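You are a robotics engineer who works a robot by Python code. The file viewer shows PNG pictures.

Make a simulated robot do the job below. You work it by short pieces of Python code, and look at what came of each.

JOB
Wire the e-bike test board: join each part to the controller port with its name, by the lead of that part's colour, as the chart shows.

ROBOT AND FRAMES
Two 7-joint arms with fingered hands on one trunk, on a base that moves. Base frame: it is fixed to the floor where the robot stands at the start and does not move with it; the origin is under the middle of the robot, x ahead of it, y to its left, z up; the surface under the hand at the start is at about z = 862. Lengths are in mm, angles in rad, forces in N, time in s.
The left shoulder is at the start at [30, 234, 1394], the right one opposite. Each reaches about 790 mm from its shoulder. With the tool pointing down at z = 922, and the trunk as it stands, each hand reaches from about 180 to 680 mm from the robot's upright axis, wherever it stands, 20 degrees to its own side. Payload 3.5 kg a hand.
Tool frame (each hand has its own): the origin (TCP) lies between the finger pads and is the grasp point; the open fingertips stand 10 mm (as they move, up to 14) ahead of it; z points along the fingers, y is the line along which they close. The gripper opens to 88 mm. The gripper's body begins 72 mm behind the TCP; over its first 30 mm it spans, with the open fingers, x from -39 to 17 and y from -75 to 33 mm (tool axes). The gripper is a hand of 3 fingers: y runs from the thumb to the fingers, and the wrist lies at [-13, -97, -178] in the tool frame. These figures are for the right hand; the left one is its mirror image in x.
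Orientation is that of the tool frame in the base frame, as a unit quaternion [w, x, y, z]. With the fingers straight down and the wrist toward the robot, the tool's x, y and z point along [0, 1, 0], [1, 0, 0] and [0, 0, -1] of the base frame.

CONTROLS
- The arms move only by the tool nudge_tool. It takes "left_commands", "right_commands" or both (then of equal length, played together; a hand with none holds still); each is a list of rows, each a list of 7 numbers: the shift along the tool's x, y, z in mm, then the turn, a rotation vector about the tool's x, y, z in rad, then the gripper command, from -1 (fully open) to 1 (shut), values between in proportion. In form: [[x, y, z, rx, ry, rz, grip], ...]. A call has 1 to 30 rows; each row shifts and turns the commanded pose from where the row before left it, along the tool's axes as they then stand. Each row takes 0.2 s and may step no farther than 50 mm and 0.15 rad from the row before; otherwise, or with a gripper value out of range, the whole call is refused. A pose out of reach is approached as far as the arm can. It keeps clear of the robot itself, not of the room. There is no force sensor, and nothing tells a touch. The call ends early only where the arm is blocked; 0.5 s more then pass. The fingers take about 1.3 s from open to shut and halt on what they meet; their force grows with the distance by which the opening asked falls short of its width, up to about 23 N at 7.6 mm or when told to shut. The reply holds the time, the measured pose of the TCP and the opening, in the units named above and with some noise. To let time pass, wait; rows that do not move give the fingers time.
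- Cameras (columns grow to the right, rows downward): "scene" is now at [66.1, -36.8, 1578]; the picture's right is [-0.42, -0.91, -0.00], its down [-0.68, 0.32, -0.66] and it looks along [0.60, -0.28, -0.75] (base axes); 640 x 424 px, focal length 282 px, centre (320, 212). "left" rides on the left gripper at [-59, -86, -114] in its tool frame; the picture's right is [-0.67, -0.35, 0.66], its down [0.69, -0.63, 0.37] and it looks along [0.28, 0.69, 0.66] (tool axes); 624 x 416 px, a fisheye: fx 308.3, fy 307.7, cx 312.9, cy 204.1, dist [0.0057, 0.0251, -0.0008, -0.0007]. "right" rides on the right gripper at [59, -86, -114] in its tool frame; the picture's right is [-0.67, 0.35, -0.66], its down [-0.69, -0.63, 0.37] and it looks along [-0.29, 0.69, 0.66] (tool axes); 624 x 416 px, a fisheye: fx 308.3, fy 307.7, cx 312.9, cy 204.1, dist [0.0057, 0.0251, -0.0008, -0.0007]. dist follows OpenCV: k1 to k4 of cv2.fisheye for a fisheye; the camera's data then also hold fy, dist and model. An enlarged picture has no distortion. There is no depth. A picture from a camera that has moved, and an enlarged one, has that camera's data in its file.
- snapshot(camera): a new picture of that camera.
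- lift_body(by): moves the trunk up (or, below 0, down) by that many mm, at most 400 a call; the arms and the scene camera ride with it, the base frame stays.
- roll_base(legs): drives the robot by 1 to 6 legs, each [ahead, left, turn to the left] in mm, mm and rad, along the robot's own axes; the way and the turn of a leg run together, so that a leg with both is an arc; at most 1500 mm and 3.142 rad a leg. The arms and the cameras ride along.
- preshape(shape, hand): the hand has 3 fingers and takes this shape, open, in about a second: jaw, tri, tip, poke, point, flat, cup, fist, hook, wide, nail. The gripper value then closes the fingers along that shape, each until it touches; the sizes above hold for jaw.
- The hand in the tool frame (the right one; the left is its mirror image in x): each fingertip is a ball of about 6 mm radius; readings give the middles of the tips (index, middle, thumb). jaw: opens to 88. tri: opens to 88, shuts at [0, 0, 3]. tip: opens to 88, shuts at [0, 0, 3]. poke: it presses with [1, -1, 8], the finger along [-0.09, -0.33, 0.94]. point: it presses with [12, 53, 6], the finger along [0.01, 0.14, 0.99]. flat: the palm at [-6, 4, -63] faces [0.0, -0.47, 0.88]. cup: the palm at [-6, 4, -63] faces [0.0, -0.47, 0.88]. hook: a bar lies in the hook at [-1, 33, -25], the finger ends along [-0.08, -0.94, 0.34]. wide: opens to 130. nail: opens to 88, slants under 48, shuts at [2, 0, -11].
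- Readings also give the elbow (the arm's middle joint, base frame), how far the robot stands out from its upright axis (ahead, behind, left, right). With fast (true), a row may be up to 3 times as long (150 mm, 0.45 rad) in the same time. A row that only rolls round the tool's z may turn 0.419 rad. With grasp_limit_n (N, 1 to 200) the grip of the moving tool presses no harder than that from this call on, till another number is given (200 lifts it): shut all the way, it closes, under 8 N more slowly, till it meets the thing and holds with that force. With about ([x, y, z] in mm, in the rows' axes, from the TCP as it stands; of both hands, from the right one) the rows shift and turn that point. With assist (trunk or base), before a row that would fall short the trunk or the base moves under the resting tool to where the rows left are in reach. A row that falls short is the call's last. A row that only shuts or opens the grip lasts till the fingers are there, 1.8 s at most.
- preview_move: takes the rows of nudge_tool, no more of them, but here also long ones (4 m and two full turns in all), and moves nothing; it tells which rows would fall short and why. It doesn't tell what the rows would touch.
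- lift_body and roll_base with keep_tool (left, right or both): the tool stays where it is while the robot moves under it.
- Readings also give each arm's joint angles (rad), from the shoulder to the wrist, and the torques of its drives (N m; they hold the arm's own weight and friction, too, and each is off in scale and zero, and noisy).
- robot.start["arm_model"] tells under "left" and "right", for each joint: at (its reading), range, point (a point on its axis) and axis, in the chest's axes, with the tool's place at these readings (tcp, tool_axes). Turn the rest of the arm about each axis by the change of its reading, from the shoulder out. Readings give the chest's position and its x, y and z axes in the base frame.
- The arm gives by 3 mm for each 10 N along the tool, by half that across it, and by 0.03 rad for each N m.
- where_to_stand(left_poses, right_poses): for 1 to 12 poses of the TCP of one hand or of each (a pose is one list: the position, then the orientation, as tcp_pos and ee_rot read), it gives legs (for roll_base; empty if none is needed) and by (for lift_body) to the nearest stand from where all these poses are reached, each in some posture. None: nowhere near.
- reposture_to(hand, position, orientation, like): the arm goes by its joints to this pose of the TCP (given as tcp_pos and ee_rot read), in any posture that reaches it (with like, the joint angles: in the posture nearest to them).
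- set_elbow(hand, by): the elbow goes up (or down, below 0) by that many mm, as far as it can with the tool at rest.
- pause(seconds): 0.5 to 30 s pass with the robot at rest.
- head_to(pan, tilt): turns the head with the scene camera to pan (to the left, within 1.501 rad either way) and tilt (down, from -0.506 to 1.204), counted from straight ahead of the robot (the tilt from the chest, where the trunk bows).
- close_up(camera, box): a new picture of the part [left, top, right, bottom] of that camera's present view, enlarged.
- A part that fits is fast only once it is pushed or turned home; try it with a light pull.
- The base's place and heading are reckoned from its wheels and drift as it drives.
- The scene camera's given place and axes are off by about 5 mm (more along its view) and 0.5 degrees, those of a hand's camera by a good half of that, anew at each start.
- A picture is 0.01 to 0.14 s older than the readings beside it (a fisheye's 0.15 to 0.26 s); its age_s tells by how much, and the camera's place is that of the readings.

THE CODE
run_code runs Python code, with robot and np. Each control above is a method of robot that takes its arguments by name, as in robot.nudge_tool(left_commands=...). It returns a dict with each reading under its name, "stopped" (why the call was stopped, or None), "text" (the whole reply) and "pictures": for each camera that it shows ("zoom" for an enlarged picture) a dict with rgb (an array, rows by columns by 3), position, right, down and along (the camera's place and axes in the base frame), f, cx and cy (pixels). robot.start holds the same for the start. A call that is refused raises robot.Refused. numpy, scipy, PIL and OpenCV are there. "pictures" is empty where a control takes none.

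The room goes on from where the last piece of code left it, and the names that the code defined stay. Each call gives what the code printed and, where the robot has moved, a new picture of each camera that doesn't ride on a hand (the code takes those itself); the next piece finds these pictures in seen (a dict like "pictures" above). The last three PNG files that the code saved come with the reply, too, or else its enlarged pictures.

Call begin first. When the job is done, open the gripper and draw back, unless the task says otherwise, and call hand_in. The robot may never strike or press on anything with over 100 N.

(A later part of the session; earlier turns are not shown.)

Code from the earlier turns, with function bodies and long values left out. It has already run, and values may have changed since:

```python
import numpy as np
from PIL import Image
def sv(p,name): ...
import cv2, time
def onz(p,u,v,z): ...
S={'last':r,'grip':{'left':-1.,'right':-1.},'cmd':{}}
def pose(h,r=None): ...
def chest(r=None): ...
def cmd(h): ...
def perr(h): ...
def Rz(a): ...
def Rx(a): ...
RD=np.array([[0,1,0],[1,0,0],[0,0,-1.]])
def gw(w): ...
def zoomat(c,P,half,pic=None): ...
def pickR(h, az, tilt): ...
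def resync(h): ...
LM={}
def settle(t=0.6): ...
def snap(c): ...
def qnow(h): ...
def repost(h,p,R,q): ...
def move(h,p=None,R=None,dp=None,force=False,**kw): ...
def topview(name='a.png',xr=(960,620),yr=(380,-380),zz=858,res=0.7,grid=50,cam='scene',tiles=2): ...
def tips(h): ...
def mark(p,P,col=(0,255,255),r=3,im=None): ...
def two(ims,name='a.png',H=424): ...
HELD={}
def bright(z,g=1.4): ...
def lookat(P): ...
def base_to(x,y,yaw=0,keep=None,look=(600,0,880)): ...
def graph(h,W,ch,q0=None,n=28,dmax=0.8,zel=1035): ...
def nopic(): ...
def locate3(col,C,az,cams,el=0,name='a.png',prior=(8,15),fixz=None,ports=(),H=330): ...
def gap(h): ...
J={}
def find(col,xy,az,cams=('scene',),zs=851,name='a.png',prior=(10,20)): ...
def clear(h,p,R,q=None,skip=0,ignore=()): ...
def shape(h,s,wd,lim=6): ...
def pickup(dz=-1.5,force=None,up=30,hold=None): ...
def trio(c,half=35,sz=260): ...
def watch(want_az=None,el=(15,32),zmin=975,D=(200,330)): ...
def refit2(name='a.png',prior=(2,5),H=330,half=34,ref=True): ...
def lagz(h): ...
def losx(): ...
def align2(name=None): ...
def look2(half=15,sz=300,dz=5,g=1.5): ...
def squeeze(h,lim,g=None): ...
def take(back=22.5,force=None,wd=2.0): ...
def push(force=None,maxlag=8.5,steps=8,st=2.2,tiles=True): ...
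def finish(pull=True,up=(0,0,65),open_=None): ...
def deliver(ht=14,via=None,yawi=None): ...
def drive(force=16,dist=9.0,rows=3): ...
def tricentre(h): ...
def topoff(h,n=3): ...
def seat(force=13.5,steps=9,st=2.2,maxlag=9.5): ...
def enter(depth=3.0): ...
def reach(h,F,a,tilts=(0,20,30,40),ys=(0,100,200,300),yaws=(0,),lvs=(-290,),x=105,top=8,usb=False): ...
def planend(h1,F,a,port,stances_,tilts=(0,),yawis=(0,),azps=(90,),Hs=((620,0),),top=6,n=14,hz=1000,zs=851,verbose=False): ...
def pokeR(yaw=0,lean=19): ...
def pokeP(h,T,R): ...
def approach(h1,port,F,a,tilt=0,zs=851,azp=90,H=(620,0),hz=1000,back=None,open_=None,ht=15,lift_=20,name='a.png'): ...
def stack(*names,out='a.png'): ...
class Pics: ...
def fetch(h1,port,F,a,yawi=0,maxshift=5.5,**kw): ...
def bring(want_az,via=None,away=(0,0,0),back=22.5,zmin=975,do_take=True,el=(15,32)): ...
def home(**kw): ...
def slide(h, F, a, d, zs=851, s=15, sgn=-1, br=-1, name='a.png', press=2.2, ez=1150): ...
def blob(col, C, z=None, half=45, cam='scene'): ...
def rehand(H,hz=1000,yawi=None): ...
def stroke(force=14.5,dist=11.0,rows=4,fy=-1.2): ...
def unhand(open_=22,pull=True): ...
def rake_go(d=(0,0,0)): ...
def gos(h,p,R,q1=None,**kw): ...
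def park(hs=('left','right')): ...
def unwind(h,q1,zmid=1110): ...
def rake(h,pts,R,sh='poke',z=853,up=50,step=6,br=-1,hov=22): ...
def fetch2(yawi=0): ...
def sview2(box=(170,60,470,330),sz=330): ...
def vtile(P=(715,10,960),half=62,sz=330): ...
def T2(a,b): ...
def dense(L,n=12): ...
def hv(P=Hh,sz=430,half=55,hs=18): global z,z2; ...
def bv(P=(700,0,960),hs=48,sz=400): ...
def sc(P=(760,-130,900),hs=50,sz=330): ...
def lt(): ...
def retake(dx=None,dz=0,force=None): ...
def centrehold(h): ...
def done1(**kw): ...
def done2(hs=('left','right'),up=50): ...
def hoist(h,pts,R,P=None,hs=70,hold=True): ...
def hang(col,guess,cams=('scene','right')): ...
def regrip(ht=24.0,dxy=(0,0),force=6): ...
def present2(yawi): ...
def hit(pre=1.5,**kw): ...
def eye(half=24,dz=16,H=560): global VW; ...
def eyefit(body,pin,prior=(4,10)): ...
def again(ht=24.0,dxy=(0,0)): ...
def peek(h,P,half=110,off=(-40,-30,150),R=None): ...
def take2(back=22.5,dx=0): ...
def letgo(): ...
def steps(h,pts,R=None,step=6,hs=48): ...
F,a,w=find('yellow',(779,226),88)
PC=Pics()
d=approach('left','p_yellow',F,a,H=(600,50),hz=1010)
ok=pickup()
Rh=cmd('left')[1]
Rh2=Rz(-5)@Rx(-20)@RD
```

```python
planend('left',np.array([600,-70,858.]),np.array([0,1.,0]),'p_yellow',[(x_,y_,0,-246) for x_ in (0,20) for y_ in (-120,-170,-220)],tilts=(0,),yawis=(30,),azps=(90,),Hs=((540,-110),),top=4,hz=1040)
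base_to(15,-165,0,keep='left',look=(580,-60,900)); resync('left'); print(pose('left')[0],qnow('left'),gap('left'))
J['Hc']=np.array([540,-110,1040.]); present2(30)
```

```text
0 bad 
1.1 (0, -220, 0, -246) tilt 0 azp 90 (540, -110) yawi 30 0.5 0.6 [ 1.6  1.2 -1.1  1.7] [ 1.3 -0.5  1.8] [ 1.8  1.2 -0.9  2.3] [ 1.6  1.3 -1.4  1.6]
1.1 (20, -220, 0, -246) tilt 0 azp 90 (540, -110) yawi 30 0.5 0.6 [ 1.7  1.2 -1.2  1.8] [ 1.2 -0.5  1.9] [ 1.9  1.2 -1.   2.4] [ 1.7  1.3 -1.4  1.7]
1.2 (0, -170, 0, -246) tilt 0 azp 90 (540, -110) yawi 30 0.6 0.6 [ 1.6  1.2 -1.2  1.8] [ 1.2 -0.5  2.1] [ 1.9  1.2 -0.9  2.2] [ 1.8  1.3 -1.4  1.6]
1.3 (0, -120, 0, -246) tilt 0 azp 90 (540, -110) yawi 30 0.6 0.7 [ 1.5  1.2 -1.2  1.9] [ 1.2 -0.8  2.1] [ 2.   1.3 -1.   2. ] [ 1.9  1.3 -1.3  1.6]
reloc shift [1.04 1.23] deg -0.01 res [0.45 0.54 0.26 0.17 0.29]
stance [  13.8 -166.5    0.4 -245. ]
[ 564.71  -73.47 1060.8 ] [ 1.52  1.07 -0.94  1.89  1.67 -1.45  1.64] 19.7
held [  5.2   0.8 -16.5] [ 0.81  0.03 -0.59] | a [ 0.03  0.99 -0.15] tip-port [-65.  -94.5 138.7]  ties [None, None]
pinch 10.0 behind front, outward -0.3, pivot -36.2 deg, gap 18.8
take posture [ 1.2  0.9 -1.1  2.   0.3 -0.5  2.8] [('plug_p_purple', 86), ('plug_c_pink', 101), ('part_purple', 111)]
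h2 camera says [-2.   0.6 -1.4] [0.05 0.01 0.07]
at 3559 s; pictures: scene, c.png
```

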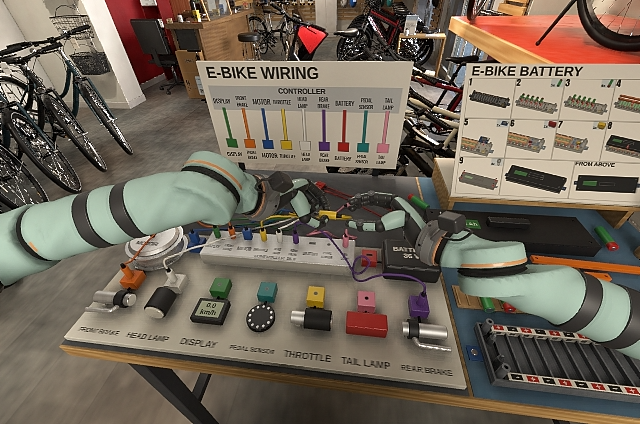

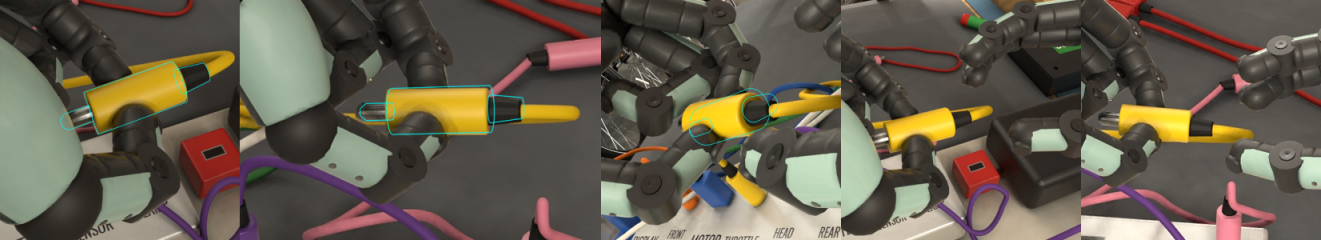

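```python
take2(dx=1.0); Image.fromarray(trio(J['seen'][0]-25*J['seen'][1],sz=380,half=40)).save('a.png')
```

```text
[[8.0, 6.1, 2.7], [-7.0, 7.5, 4.4], [0.2, -10.8, 2.9]] gap 17.6 w 3.8
centre [-0.2 -0.4  3.3]
at 3566 s; pictures: scene, b.png, a.png
```

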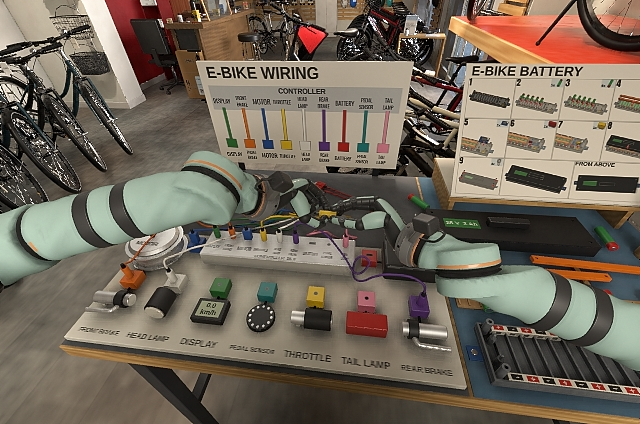

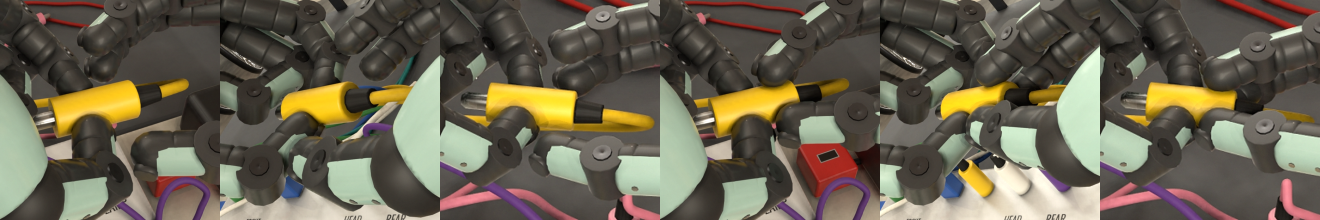

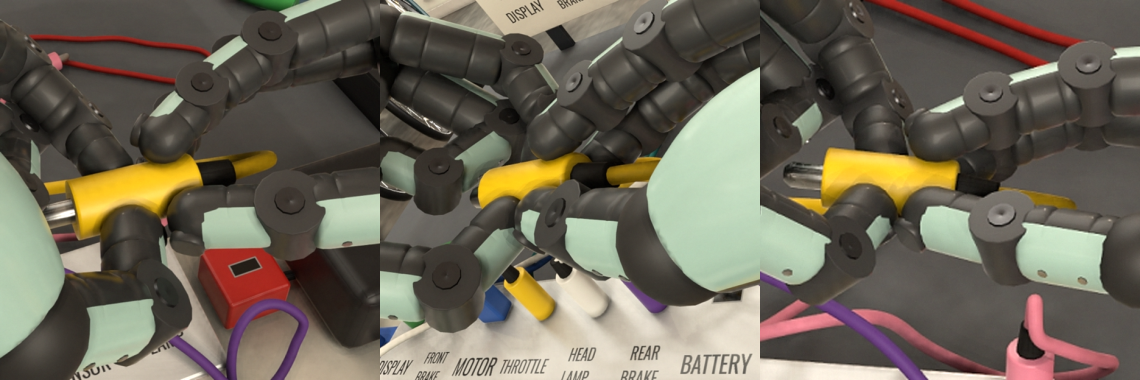

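```python
PC=Pics(); letgo(); assert gap('right')>15
move('left',dp=(-20,60,70),step=25,quiet=True); deliver(); watch(want_az=125,el=(20,36),zmin=990); lookat(LM['p_yellow']); refit2(prior=(4,10),H=340,half=40); PC.add(); PC.L.append(sc((620,0,920),hs=70,sz=340)); PC.done(H=340); print(S['last']['right_fingertips'])
```

```text
held [ 1.9 -0.5 28.2] [ 0.14 -0.07  0.99] | a [-0.03  1.   -0.  ] tip-port [-68.4 -91.1 141.6]  ties [None, None]
clear at seat [('part_yellow', 23), ('ctrl', 43), ('part_pink', 54)]
observer left [550.  28. 993.] view from [-0.32  0.79  0.53] dist 250 34
held [ 2.5 -4.  28.3] [ 0.12 -0.11  0.99] | lean [-1.6 -2.3] tip-port [-1.5  0.4 15.3]  ties [[1.7, 0.8, 1.3], [-0.4, -0.2, 0.0]]
[[6.7, 6.1, 4.0], [-8.6, 8.0, 4.1], [0.3, -10.2, 3.5]]
at 3589 s; pictures: scene, c.png
```

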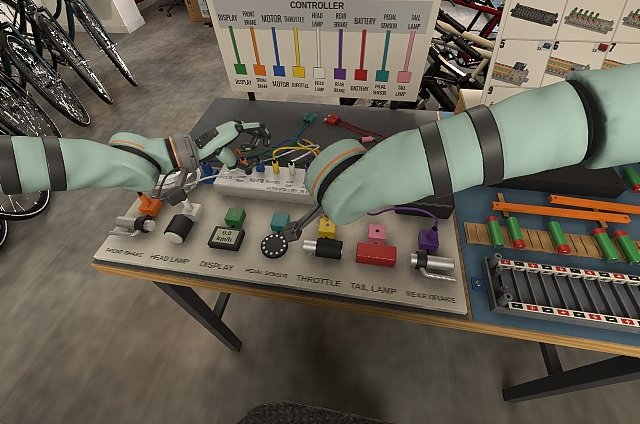

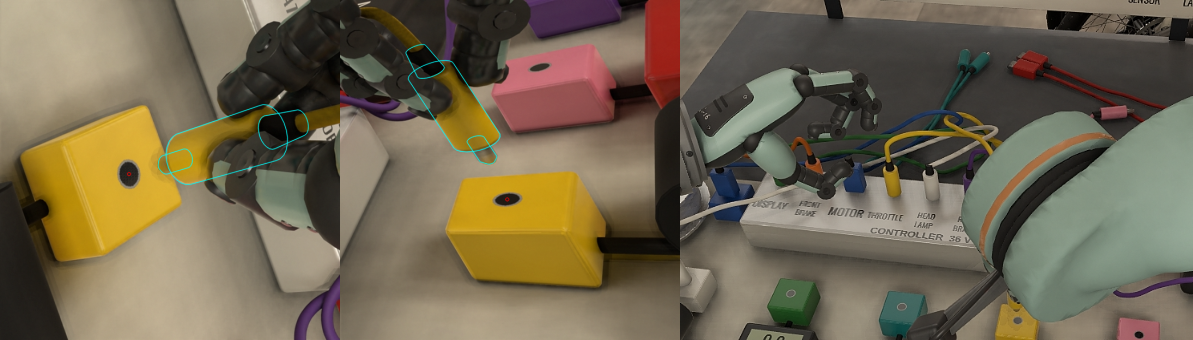

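```python
PC=Pics(); align2(); PC.L.append(look2(sz=260)); enter(3.0); PC.L.append(look2(sz=260)); print(S['last']['right_fingertips']); PC.done(H=260)
```

```text
right at [491.03 -94.7  927.2 ] w 3.4 q [ 1.94  0.55 -1.67  1.92  1.23 -1.32  1.89] elbow [ 395. -411. 1206.]
held [ 3.2 -1.8 26.8] [ 0.13 -0.1   0.99] | lean [-0.3  0.6] tip-port [-0.1 -0.4  6. ]  ties [[0.4, -0.2, 0.4], [-0.4, -0.1, -0.1]]
right at [490.54 -93.07 924.2 ] w 3.4 q [ 1.94  0.53 -1.68  1.92  1.22 -1.33  1.9 ] elbow [ 393. -409. 1205.]
held [ 1.3 -2.7 27.2] [ 0.12 -0.11  0.99] | lean [ 0.5 -0.7] tip-port [-0.3  0.2  2.5]  ties [[0.5, 1.2, 0.3], [-0.5, -0.3, 0.1]]
entered: lag [0.31 0.13 0.56]
[[8.9, 5.4, 3.0], [-6.7, 8.2, 4.3], [1.3, -10.2, 1.5]]
at 3603 s; pictures: scene, c.png
```

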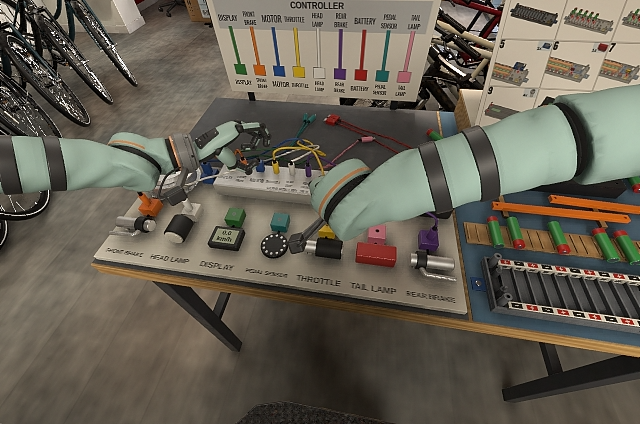

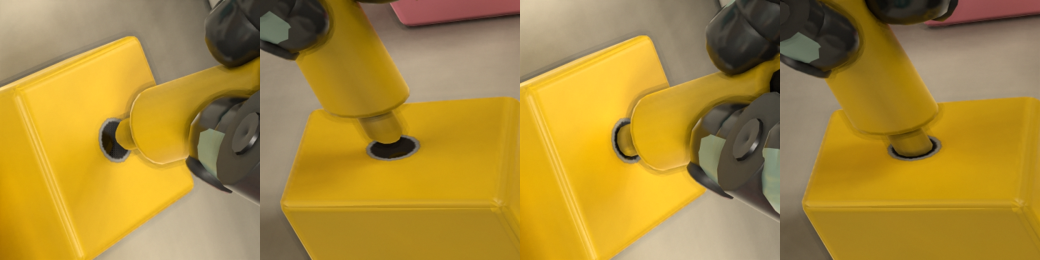

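```python
hit(pre=1.5,force=14)
```

```text
height 25.5 lag 5.4 top [-0.1 -0.2] [[8.2, 3.2, 2.9], [-8.9, 8.9, 3.6], [0.4, -8.0, 2.0]]
at 3605 s; pictures: scene, a.png
```

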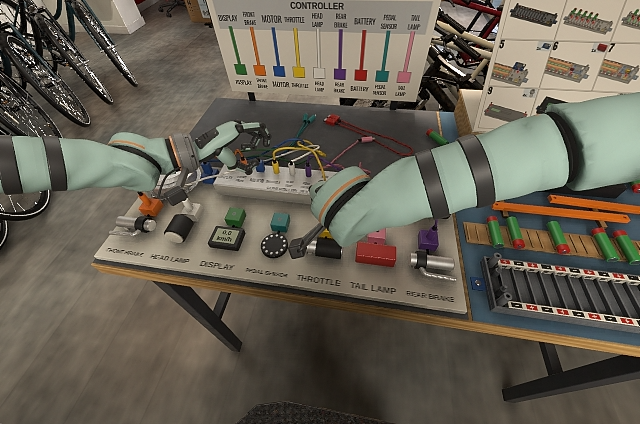

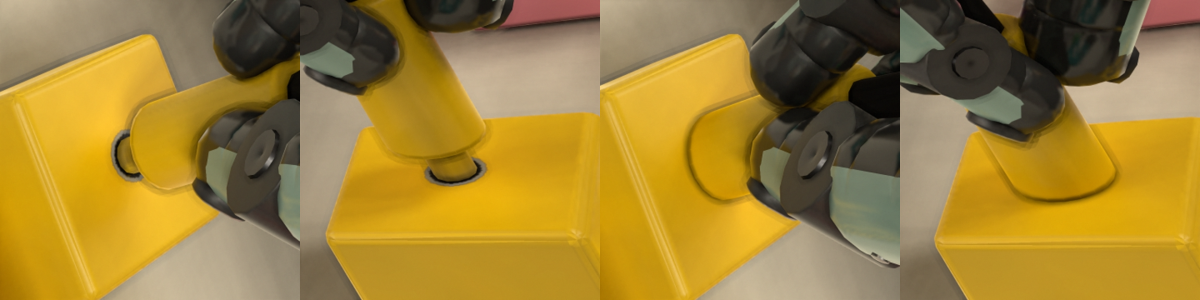

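```python
PC=Pics(); again(); PC.add(); done1(); PC.add(); PC.done(H=260)
```

```text
regrip [[7.8, 6.4, 4.0], [-7.0, 5.2, 3.9], [0.4, -12.5, 2.8]] [ 1.  -1.8  3.6] gap 18.3
['23.5/1.7', '23.1/3.5', '20.8/3.4', '20.4/5.2', '19.7/6.7'] [[8.1, 5.7, 3.5], [-8.1, 5.1, 2.6], [-1.1, -10.2, 3.0]]
pull lag -0.9
front over the socket 0.5, off [-1.5  0.9] lean [-1.1  1.1]
d 0.475338980245283
at 3627 s; pictures: scene, c.png
```

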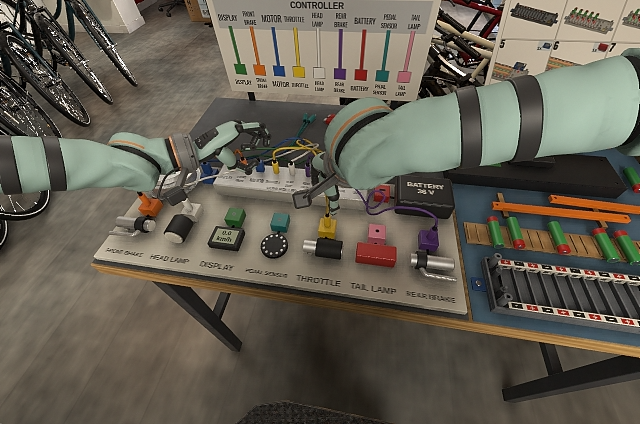

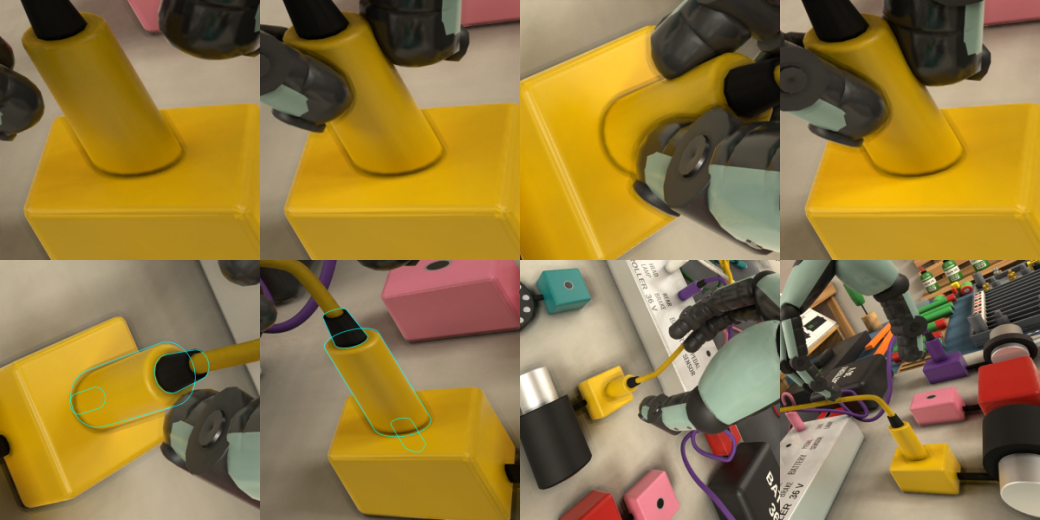

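```python
done2(); base_to(85,60,0,look=(620,60,880)); lookat((700,40,870)); topview('a.png',xr=(930,470),yr=(330,-300),res=0.5,tiles=2)
```

```text
12 ['c_blue', 'c_green', 'c_orange', 'c_pink', 'c_purple', 'c_white', 'c_yellow', 'p_blue', 'p_orange', 'p_purple', 'p_white', 'p_yellow']
reloc shift [ 0.26 -1.42] deg 0.10 res [0.17 0.17 0.08 0.08 0.09]
stance [  83.4   60.     0.4 -252. ]
at 3646 s; pictures: scene, a.png
```

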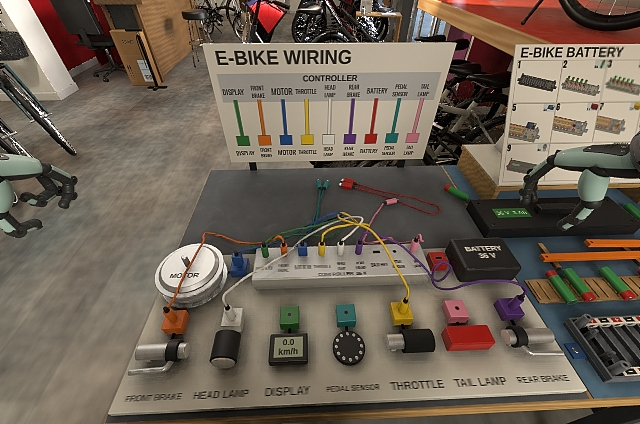

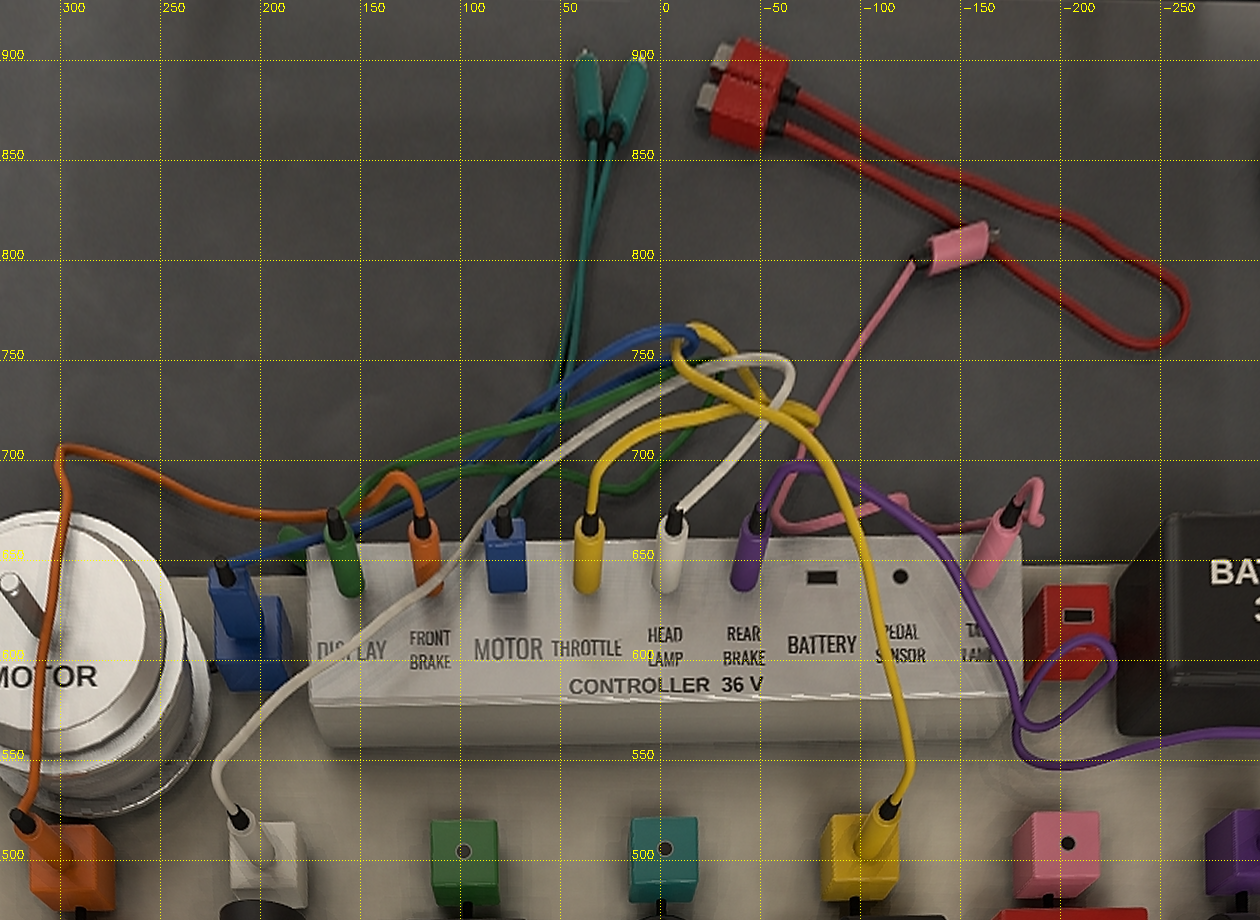

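```python
base_to(88,40,-15,look=(620,60,880))
Rv=Rz(-75)@RD
ok=gos('left',np.array([740,110,1060.]),Rv); print(ok,qnow('left')); shape('left','jaw',0); settle(0.8)
l=snap('left'); z2=zoomat('left',(675,90,880),105,l); print(l['position'])
lookat((680,80,880)); z=zoomat('scene',(680,80,890),50)
Image.fromarray(cv2.resize(bright(z2,1.5),(900,900),interpolation=cv2.INTER_CUBIC)).save('a.png'); sv(l,'b.png')
```

```text
reloc shift [-0.27 -0.55] deg -0.12 res [0.09 0.1  0.06 0.05 0.05]
stance [  90.6   36.5  -14.9 -252. ]
True [ 1.56  1.16 -0.98  1.29  2.38 -1.52 -0.11]
[ 655.67  181.25 1176.45]
at 3662 s; pictures: scene, a.png, b.png
```

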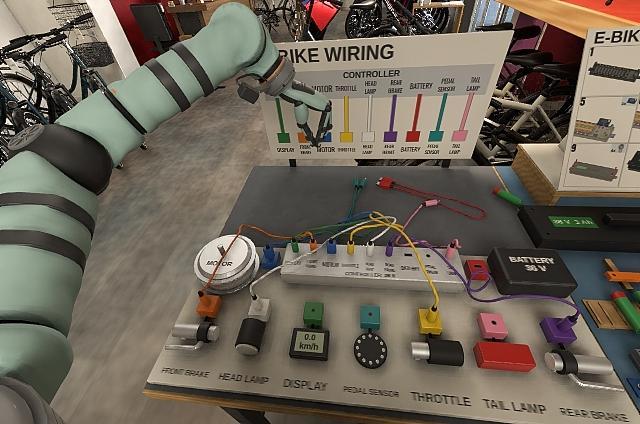

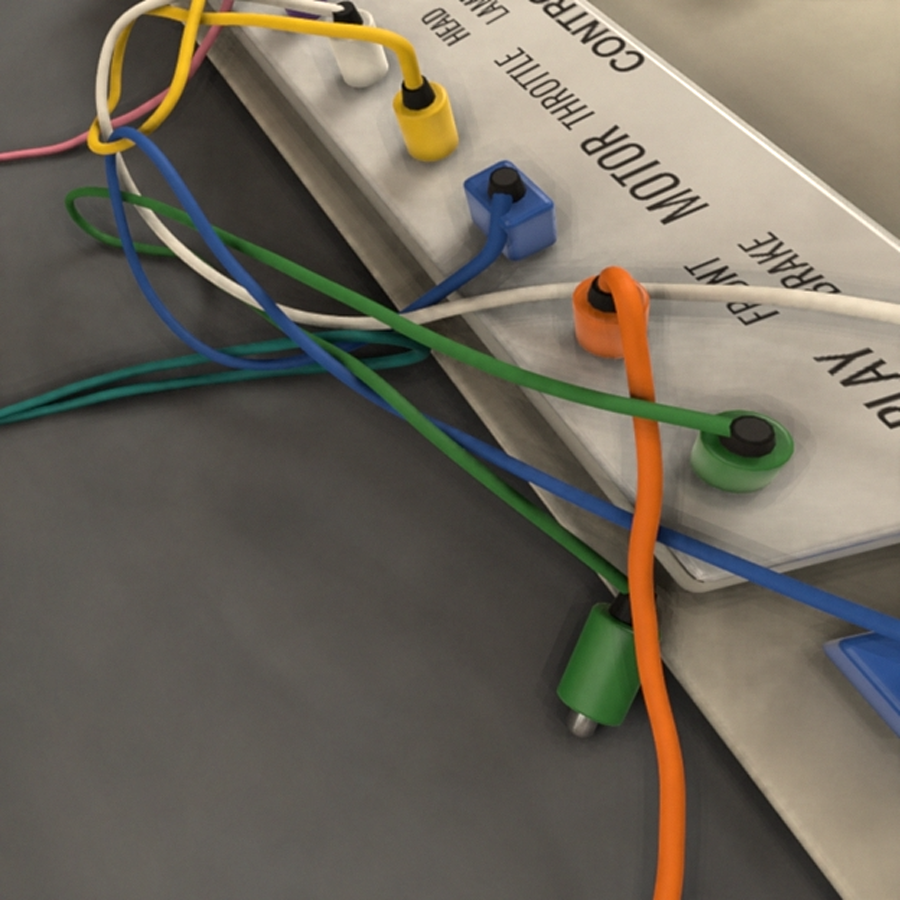

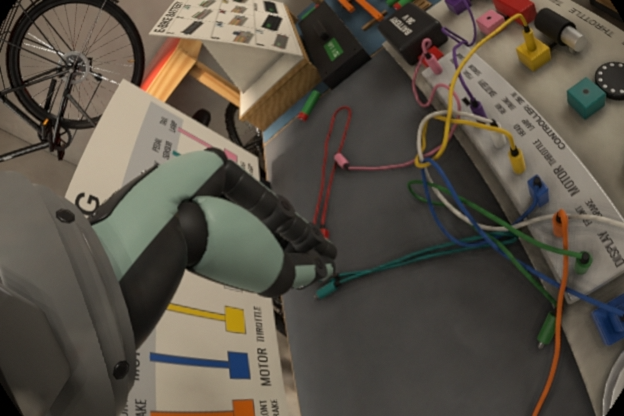

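```python
print(onz(z2,595*z2['rgb'].shape[0]/900,715*z2['rgb'].shape[0]/900,858),onz(z2,620*z2['rgb'].shape[0]/900,615*z2['rgb'].shape[0]/900,858))
Fg,ag,wg=locate3('green',(onz(z2,607*z2['rgb'].shape[0]/900,665*z2['rgb'].shape[0]/900,858)),50,('left',),prior=(5,15),fixz=857.8,name='a.png')
azg=np.degrees(np.arctan2(ag[1],ag[0]))
for tl in (0,-15,15):
    Rg=pickR('left',azg,tl); Cg=Fg-11*ag; Cg[2]=858; W=[(Cg+[0,0,110]-Rg@[0,0,3],Rg),(Cg-Rg@[0,0,3],Rg),(np.array([740,245,865.]),Rz(85-azg)@Rg)]
    path,c=graph('left',W,chest(),dmax=0.9); print(tl,c,path and (path[1].round(1),clear('left',*W[1],path[1],skip=15,ignore=('mat',))))
```

```text
[659.56 187.49 858.  ] [641.12 167.43 858.  ]
green front [661.71 187.31 857.79] az 42.0 el 0.0 w [-0.67  0.74  0.  ]
0 1.717113932391214 (array([ 0.9,  1.4, -0.9,  2. ,  1.5, -0.9,  0.5]), [('board', -4), ('plug_p_blue', 8), ('motor', 13)])
-15 2.8655585679360844 (array([ 0.7,  1.3, -0.6,  1.8,  1.9, -1.1,  0.2]), [('board', -3), ('motor', 9), ('ctrl', 21)])
15 1.6007617201036723 (array([ 1. ,  1.4, -1.1,  2.1,  1.1, -1. ,  0.8]), [('board', -5), ('plug_p_blue', -3), ('plug_c_green', 4)])
at 3662 s; pictures: a.png
```

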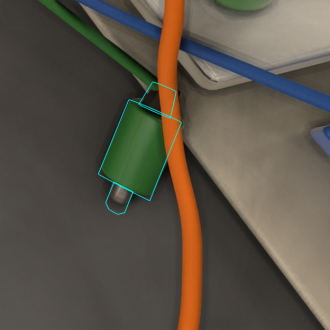

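```python
Rg=pickR('left',azg,-5); Cg=Fg-8*ag; Cg[2]=858.6; gj=np.array([0,0,3.]); shape('left','jaw',19,lim=6)
W=[(Cg+42*ag+[0,0,120]-Rg@gj,Rg),(Cg+42*ag+[0,0,20]-Rg@gj,Rg),(Cg-Rg@gj,Rg)]
path,c=graph('left',W,chest(),dmax=0.9); assert gos('left',*W[0],q1=path[0]); assert repost('left',*W[1],path[1]); settle(0.6); eL=perr('left')[0]*0.7; print(eL)
F2,a2,w2=locate3('green',Fg-14*ag,azg,('left',),prior=(3,4),fixz=857.8,name=None); Cg=F2-8*a2; Cg[2]=858.6
move('left',Cg+36*ag-Rg@gj-eL,step=5,quiet=True,force=True); settle(0.5); t0=cv2.resize(bright(zoomat('left',Cg+15*ag,85),1.4),(400,400))
move('left',Cg-Rg@gj-eL,step=4,quiet=True,force=True); settle(0.5); t1=cv2.resize(bright(zoomat('left',Cg,85),1.4),(400,400)); print(perr('left')[0],tips('left'))
Image.fromarray(np.hstack([t0,t1])).save('a.png')
```

```text
[ 0.12 -0.02  0.91]
green front [660.56 187.01 857.71] az 56.6 el -0.3 w [-0.84  0.55  0.  ]
[1.19 0.26 0.92] [[663.6  165.94 859.08]
 [674.91 175.6  858.04]
 [646.74 192.17 858.21]]
at 3672 s; pictures: scene, a.png
```

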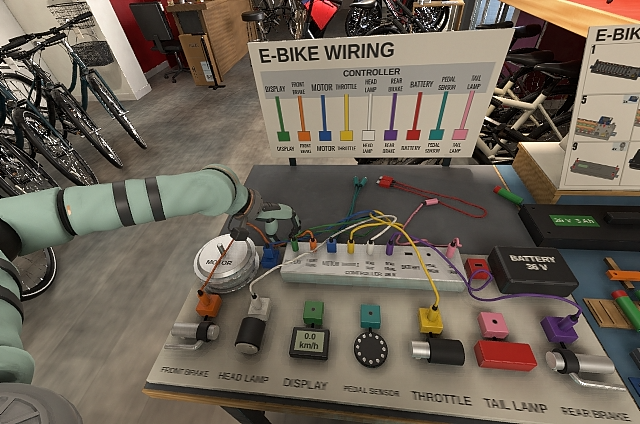

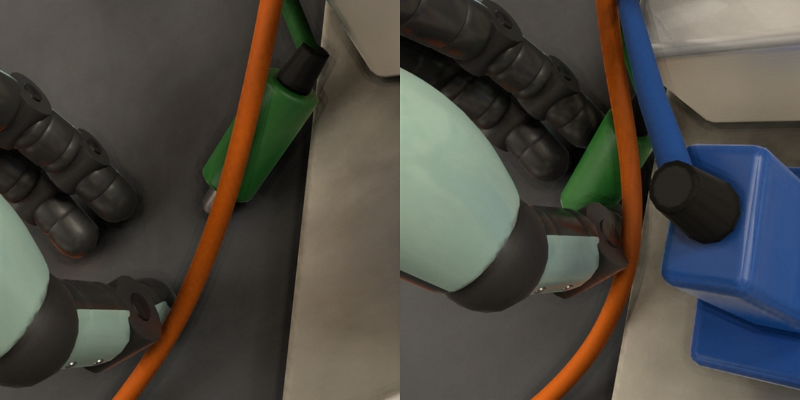

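```python
move('left',dp=-ag*3+[0,0,-0.5],step=3,quiet=True); squeeze('left',5,1.0); settle(0.7); print(gap('left'),S['last']['left_fingertips']); T=[cv2.resize(bright(zoomat('left',pose('left')[0],85),1.4),(300,300))]
move('left',dp=[12,8,2.5],step=3,quiet=True,force=True); settle(0.5); print(gap('left')); T.append(cv2.resize(bright(zoomat('left',pose('left')[0],85),1.4),(300,300)))
p0,R0=cmd('left'); move('left',[715,212,p0[2]+1],Rz(18)@R0,step=5,rstep=0.04,quiet=True,force=True); settle(0.5); print(gap('left')); T.append(cv2.resize(bright(zoomat('left',pose('left')[0],85),1.4),(300,300)))
move('left',[748,245,p0[2]+1],Rz(35)@R0,step=5,rstep=0.04,quiet=True,force=True); settle(0.5); print(gap('left')); T.append(cv2.resize(bright(zoomat('left',pose('left')[0],85),1.4),(300,300)))
Image.fromarray(np.hstack(T)).save('a.png')
```

```text
19.700000000000003 [[-5.3, 8.1, 4.0], [9.0, 9.5, 2.5], [-0.4, -10.9, 2.5]]
19.700000000000003
19.700000000000003
19.700000000000003
at 3682 s; pictures: scene, a.png
```

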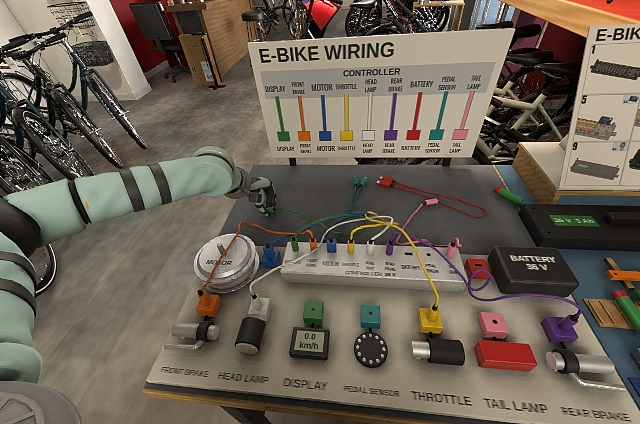

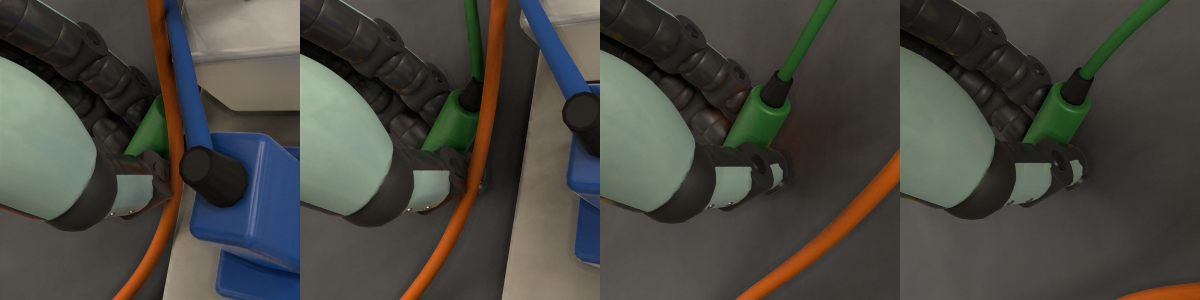

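```python
move('left',dp=[0,0,-3],step=3,quiet=True); squeeze('left',5,gw(26)); settle(0.7); move('left',dp=[0,0,70],step=12,quiet=True,force=True); settle(0.5)
F,a,w=locate3('green',[747,240,857.8],80,('left',),prior=(8,20),fixz=857.8,name='a.png'); lookat((700,150,870)); two([np.array(Image.open('a.png')),sc((700,130,890),hs=60,sz=420)],'a.png',H=420)
```

```text
green front [751.97 250.27 857.75] az 60.5 el -0.2 w [-0.87  0.49 -0.  ]
at 3689 s; pictures: scene, a.png
```

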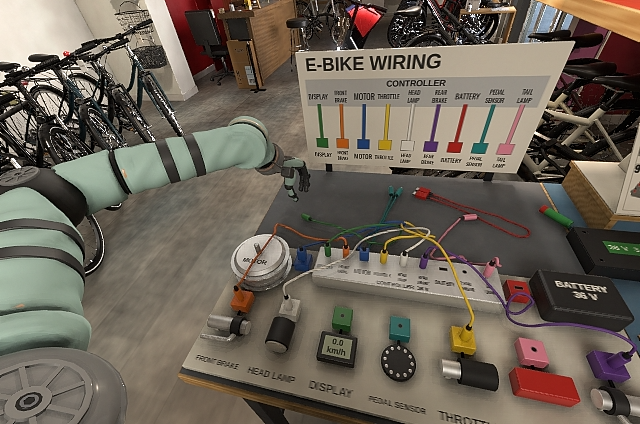

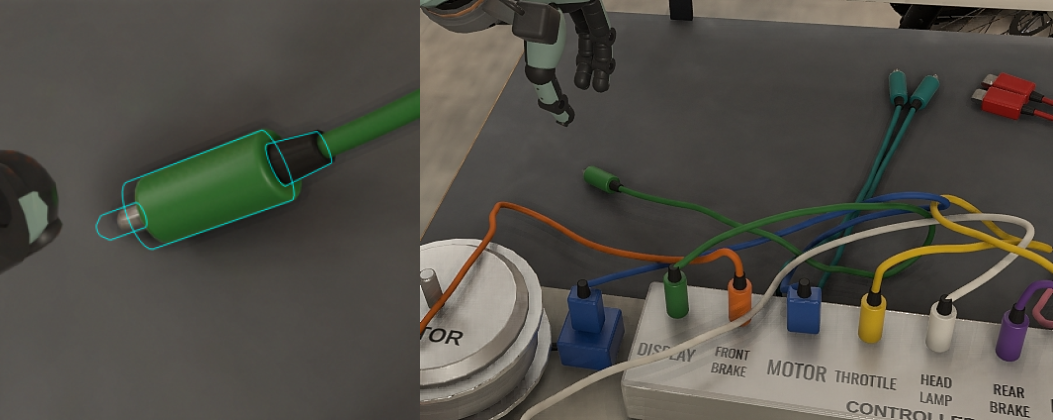

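```python
F=F-2*a; PC=Pics(); d=approach('left','p_green',F,a,H=(600,100),hz=1010); PC.add(); assert d<5
ok=pickup(); PC.add(); assert ok
Rh=Rz(-10)@RD; lookat((700,130,900))
hoist('left',[(775,290,930),(780,350,1000),(730,330,1120),(640,230,1200)],Rh,P=(690,130,930),hs=75); PC.add(); PC.done(H=420)
```

```text
clear [('motor', 28), ('plug_p_blue', 37), ('shaft', 49)] q [ 1.   1.4 -1.1  1.6  1.5 -0.8  0.5]
green front [752.07 249.42 857.72] az 66.4 el -0.2 w [-0.92  0.4   0.  ]
shift [ 1.1  0.9 -0. ] score 146
tips z [856.1 884.2 857.8] gap 19.7 [[-5.0, 8.9, -11.3], [6.6, -1.5, -48.6], [-2.2, -10.8, -12.9]]
Traceback (most recent call last):
  File "code430", line 4, in <module>
    hoist('left',[(775,290,930),(780,350,1000),(730,330,1120),(640,230,1200)],Rh,P=(690,130,930),hs=75); PC.add(); PC.done(H=420)
    ~~~~~^^^^^^^^^^^^^^^^^^^^^^^^^^^^^^^^^^^^^^^^^^^^^^^^^^^^^^^^^^^^^^^^^^^^^^^^^^^^^^^^^^^^^^^^^^^^^^
  File "code329", line 4, in hoist
    carry(h,geo(*cmd(h),np.array(v,float),R,dl=45),hold=hold); settle(0.5); T.append(sc(P,hs=hs,sz=300))
    ~~~~~^^^^^^^^^^^^^^^^^^^^^^^^^^^^^^^^^^^^^^^^^^^^^^^^^^^^
  File "code179", line 10, in carry
    assert not hold or gap(h)>g0-4.5,('lost',i,gap(h),g0)
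           ^^^^^^^^^^^^^^^^^^^^^^^^^
AssertionError: ('lost', 1, np.float64(8.0), np.float64(18.3))
at 3716 s; pictures: scene, a.png
```

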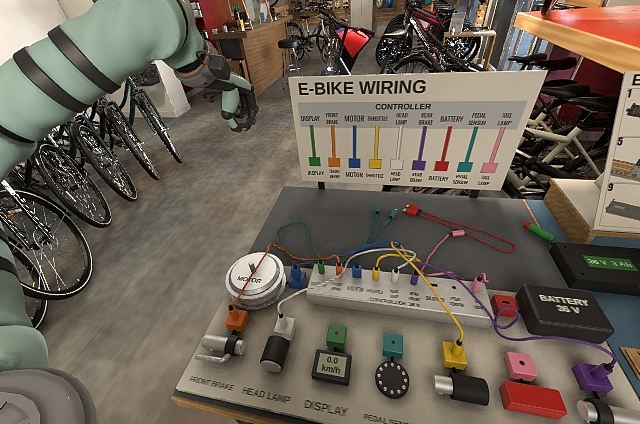

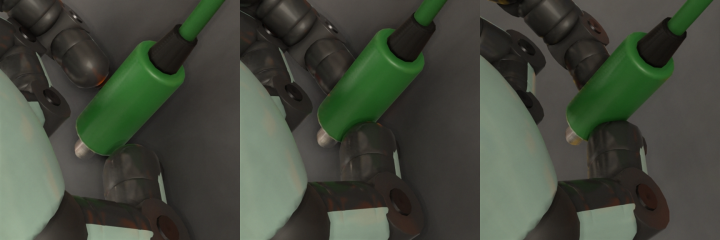

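```python
HELD.clear(); lookat((680,150,880)); z=zoomat('scene',(680,150,890),55); z2=zoomat('left',(660,170,880),85); two([bright(z,1.3),bright(z2,1.4)],'a.png',H=620); print(pose('left')[0])
```

```text
[ 684.19  279.8  1159.7 ]
at 3717 s; pictures: scene, a.png
```

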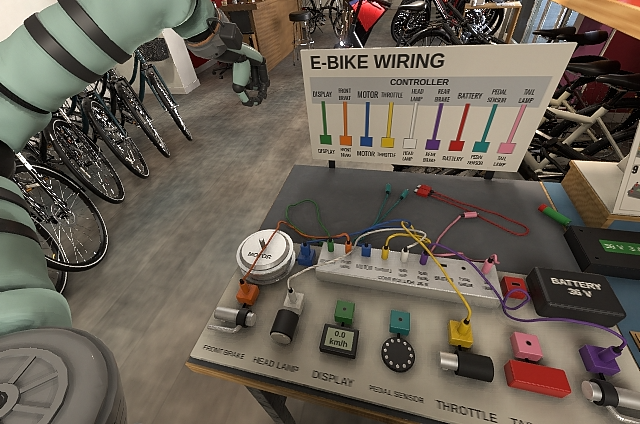

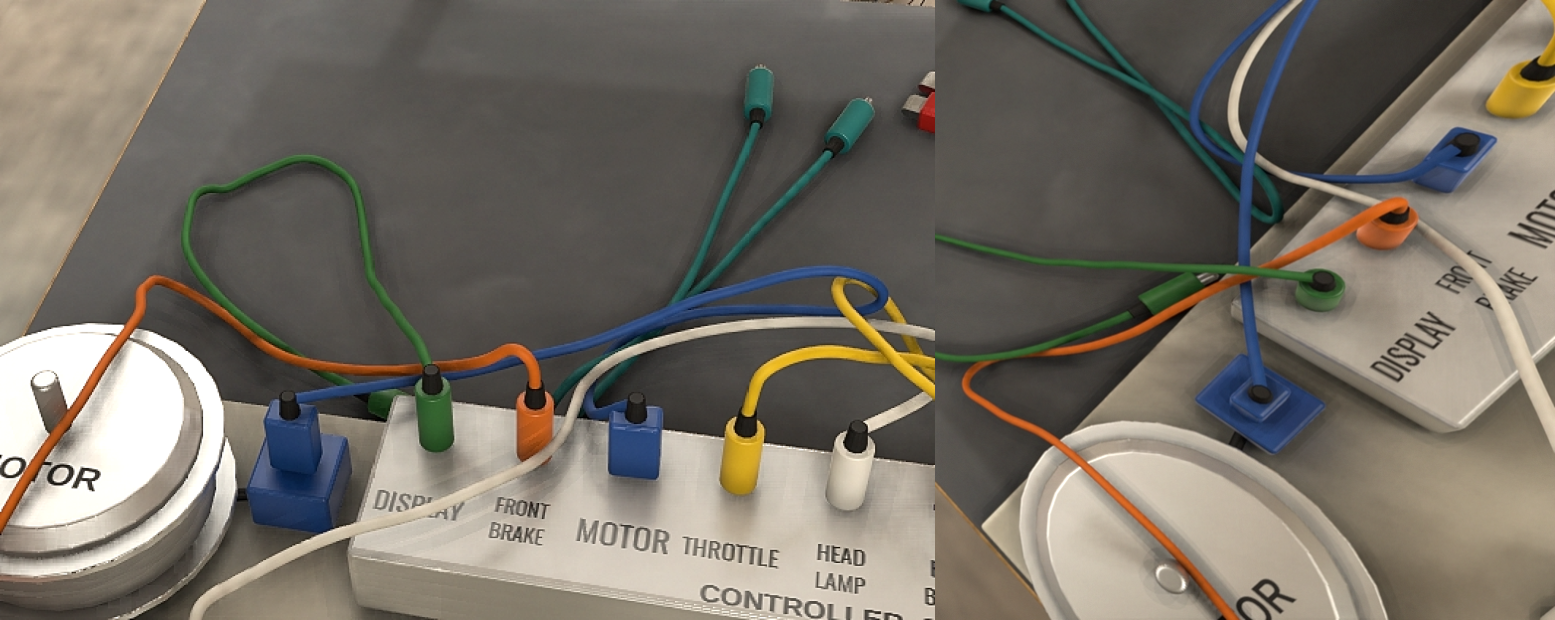

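```python
z=zoomat('scene',(730,230,865),36); z2=zoomat('left',(730,230,865),80); two([bright(z,1.3),bright(z2,1.4)],'a.png',H=520); s1=z['rgb'].shape[0]/520; s2=z2['rgb'].shape[0]/520
```

```text
at 3717 s; pictures: a.png
```

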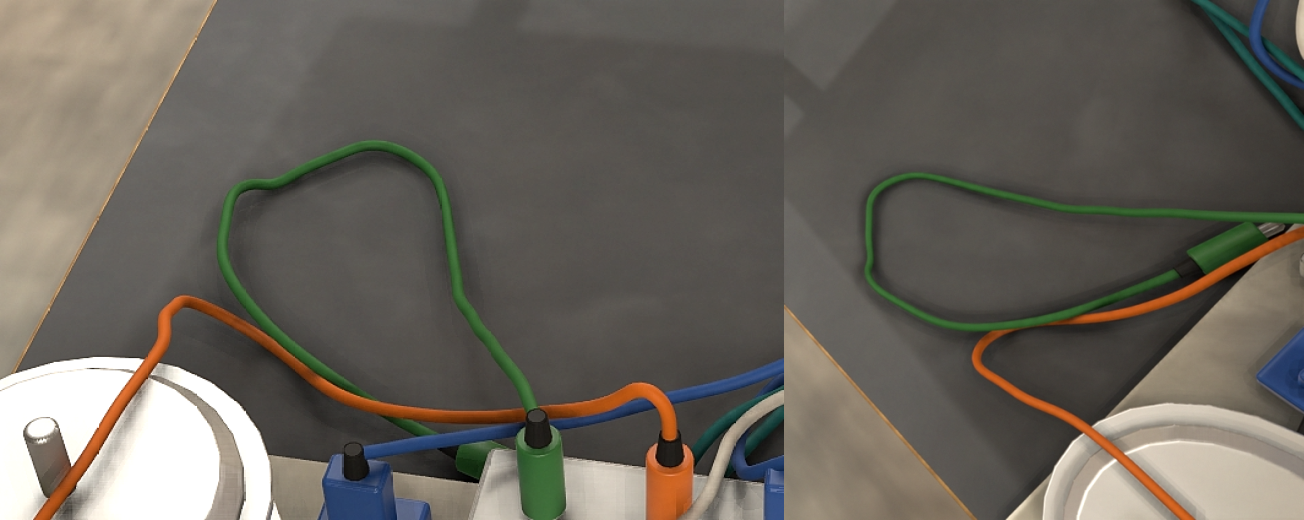

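```python
B=dense([(1180,270),(1130,290),(1080,309),(1030,322),(985,328),(940,322),(900,302),(872,280),(868,240),(872,195),(895,180),(920,176),(980,188),(1060,207)])
for a_ in [(400,420),(340,378),(290,345),(250,305),(226,265),(224,225),(238,190),(272,183),(320,163),(375,146),(420,160),(445,210)]:
    rs=[T2(a_,b) for b in B]; o=np.argsort([r_[1][0] for r_ in rs])[:1]; print(a_,[(B[i].round().tolist(),rs[i][0].round(1).tolist(),rs[i][1][0]) for i in o], onz(z,a_[0]*s1,a_[1]*s1,853).round())
nopic()
```

```text
(400, 420) [([1134.0, 288.0], [667.1, 211.3, 854.1], 0.13)] [668. 212. 853.]
(340, 378) [([1084.0, 307.0], [674.8, 233.4, 861.9], 0.07)] [682. 237. 853.]
(290, 345) [([1034.0, 321.0], [686.0, 254.4, 862.3], 0.19)] [694. 259. 853.]
(250, 305) [([913.0, 309.0], [752.3, 300.4, 808.3], 0.07)] [710. 279. 853.]
(226, 265) [([940.0, 322.0], [717.2, 287.9, 864.7], 0.34)] [728. 294. 853.]
(224, 225) [([981.0, 328.0], [687.2, 270.0, 913.7], 0.02)] [749. 302. 853.]
(238, 190) [([1030.0, 322.0], [665.5, 251.5, 950.5], 0.01)] [768. 303. 853.]
(272, 183) [([1084.0, 307.0], [652.1, 233.7, 967.5], 0.05)] [774. 292. 853.]
(320, 163) [([1159.0, 278.0], [637.9, 211.5, 990.4], 0.01)] [788. 277. 853.]
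(375, 146) [([872.0, 195.0], [801.3, 259.2, 852.7], 0.59)] [801. 260. 853.]
(420, 160) [([965.0, 185.0], [741.4, 220.5, 901.9], 0.0)] [795. 240. 853.]
(445, 210) [([901.0, 179.0], [814.6, 239.5, 810.6], 0.01)] [770. 224. 853.]
at 3717 s; pictures: a.png
```

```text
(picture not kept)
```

```python
Cg=np.array([730,294,858.]); Rg=pickR('left',22,0); shape('left','jaw',20,lim=6)
W=[(Cg+[0,0,120]-Rg@gj,Rg),(Cg+[0,0,22]-Rg@gj,Rg),(Cg-Rg@gj,Rg)]
path,c=graph('left',W,chest(),dmax=0.9); print(c,path[2].round(1),clear('left',*W[2],path[2],skip=15,ignore=('mat',))); assert gos('left',*W[0],q1=path[0]); assert repost('left',*W[1],path[1]); settle(0.6); eL=perr('left')[0]*0.7
z=zoomat('scene',Cg+[0,0,10],20); z2=zoomat('left',Cg+[0,0,10],80); M=[Cg+[0,0,k] for k in (-5,0,5)]
two([mark(z,M,im=bright(z,1.4)),mark(z2,M,im=bright(z2,1.4))],'a.png',H=520); s1=z['rgb'].shape[0]/520; s2=z2['rgb'].shape[0]/520; print(eL)
```

```text
0.12827356607591575 [ 0.9  1.3 -0.9  1.3 -1.3  1.1  1.8] [('motor', 50), ('shaft', 71), ('board', 73)]
[-0.26  0.51  0.42]
at 3730 s; pictures: scene, a.png
```

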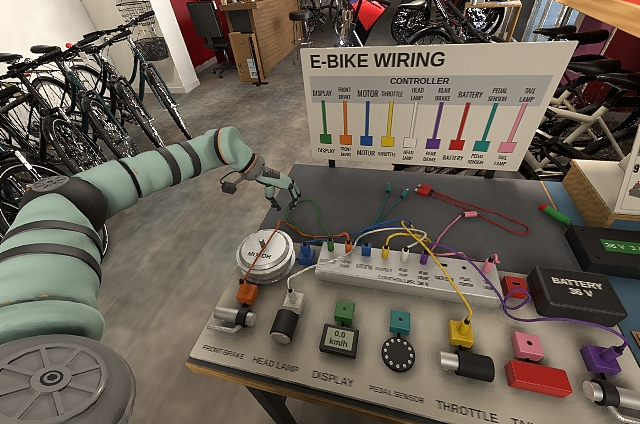

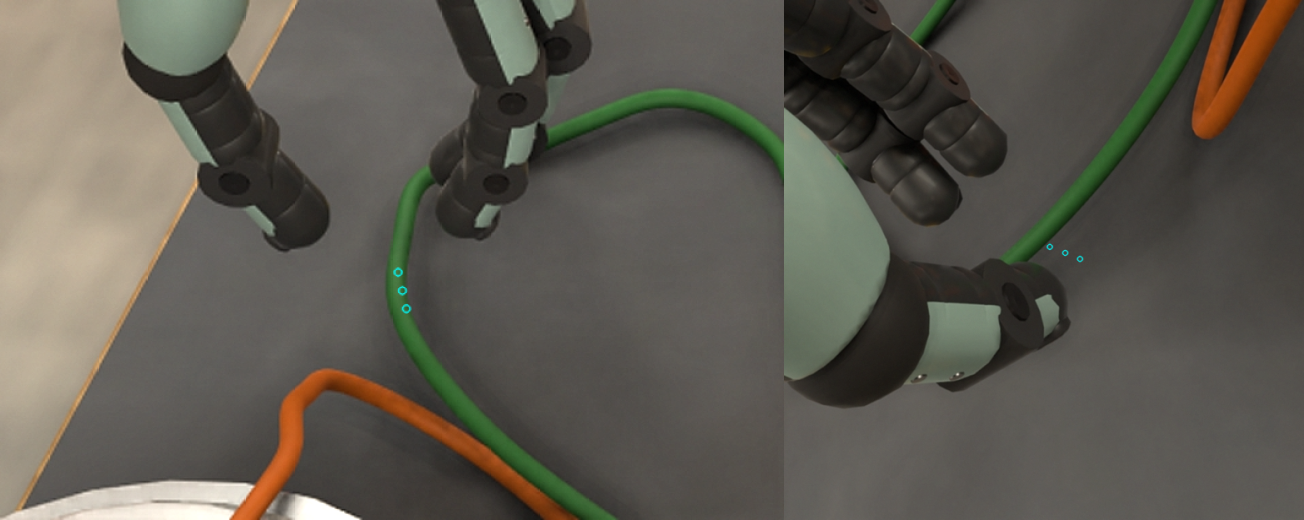

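```python
Cg=np.array([730,294,867.5]); move('left',Cg-Rg@[0,0,0.5]-eL,step=5,quiet=True,force=True); settle(0.5); squeeze('left',6,1.0); settle(0.7); print(gap('left'),S['last']['left_fingertips'])
lookat((730,240,890))
hoist('left',[(765,305,880),(805,310,900),(800,300,980),(770,290,1060)],Rg,P=(735,240,900),hs=52,hold=False)
```

```text
9.5 [[-4.5, 4.1, 3.6], [9.2, 1.9, 3.4], [-0.2, -6.5, 3.0]]
gap 9.0 [ 1.46  1.36 -1.06  1.01 -1.5   1.62  1.72]
at 3743 s; pictures: scene, a.png
```

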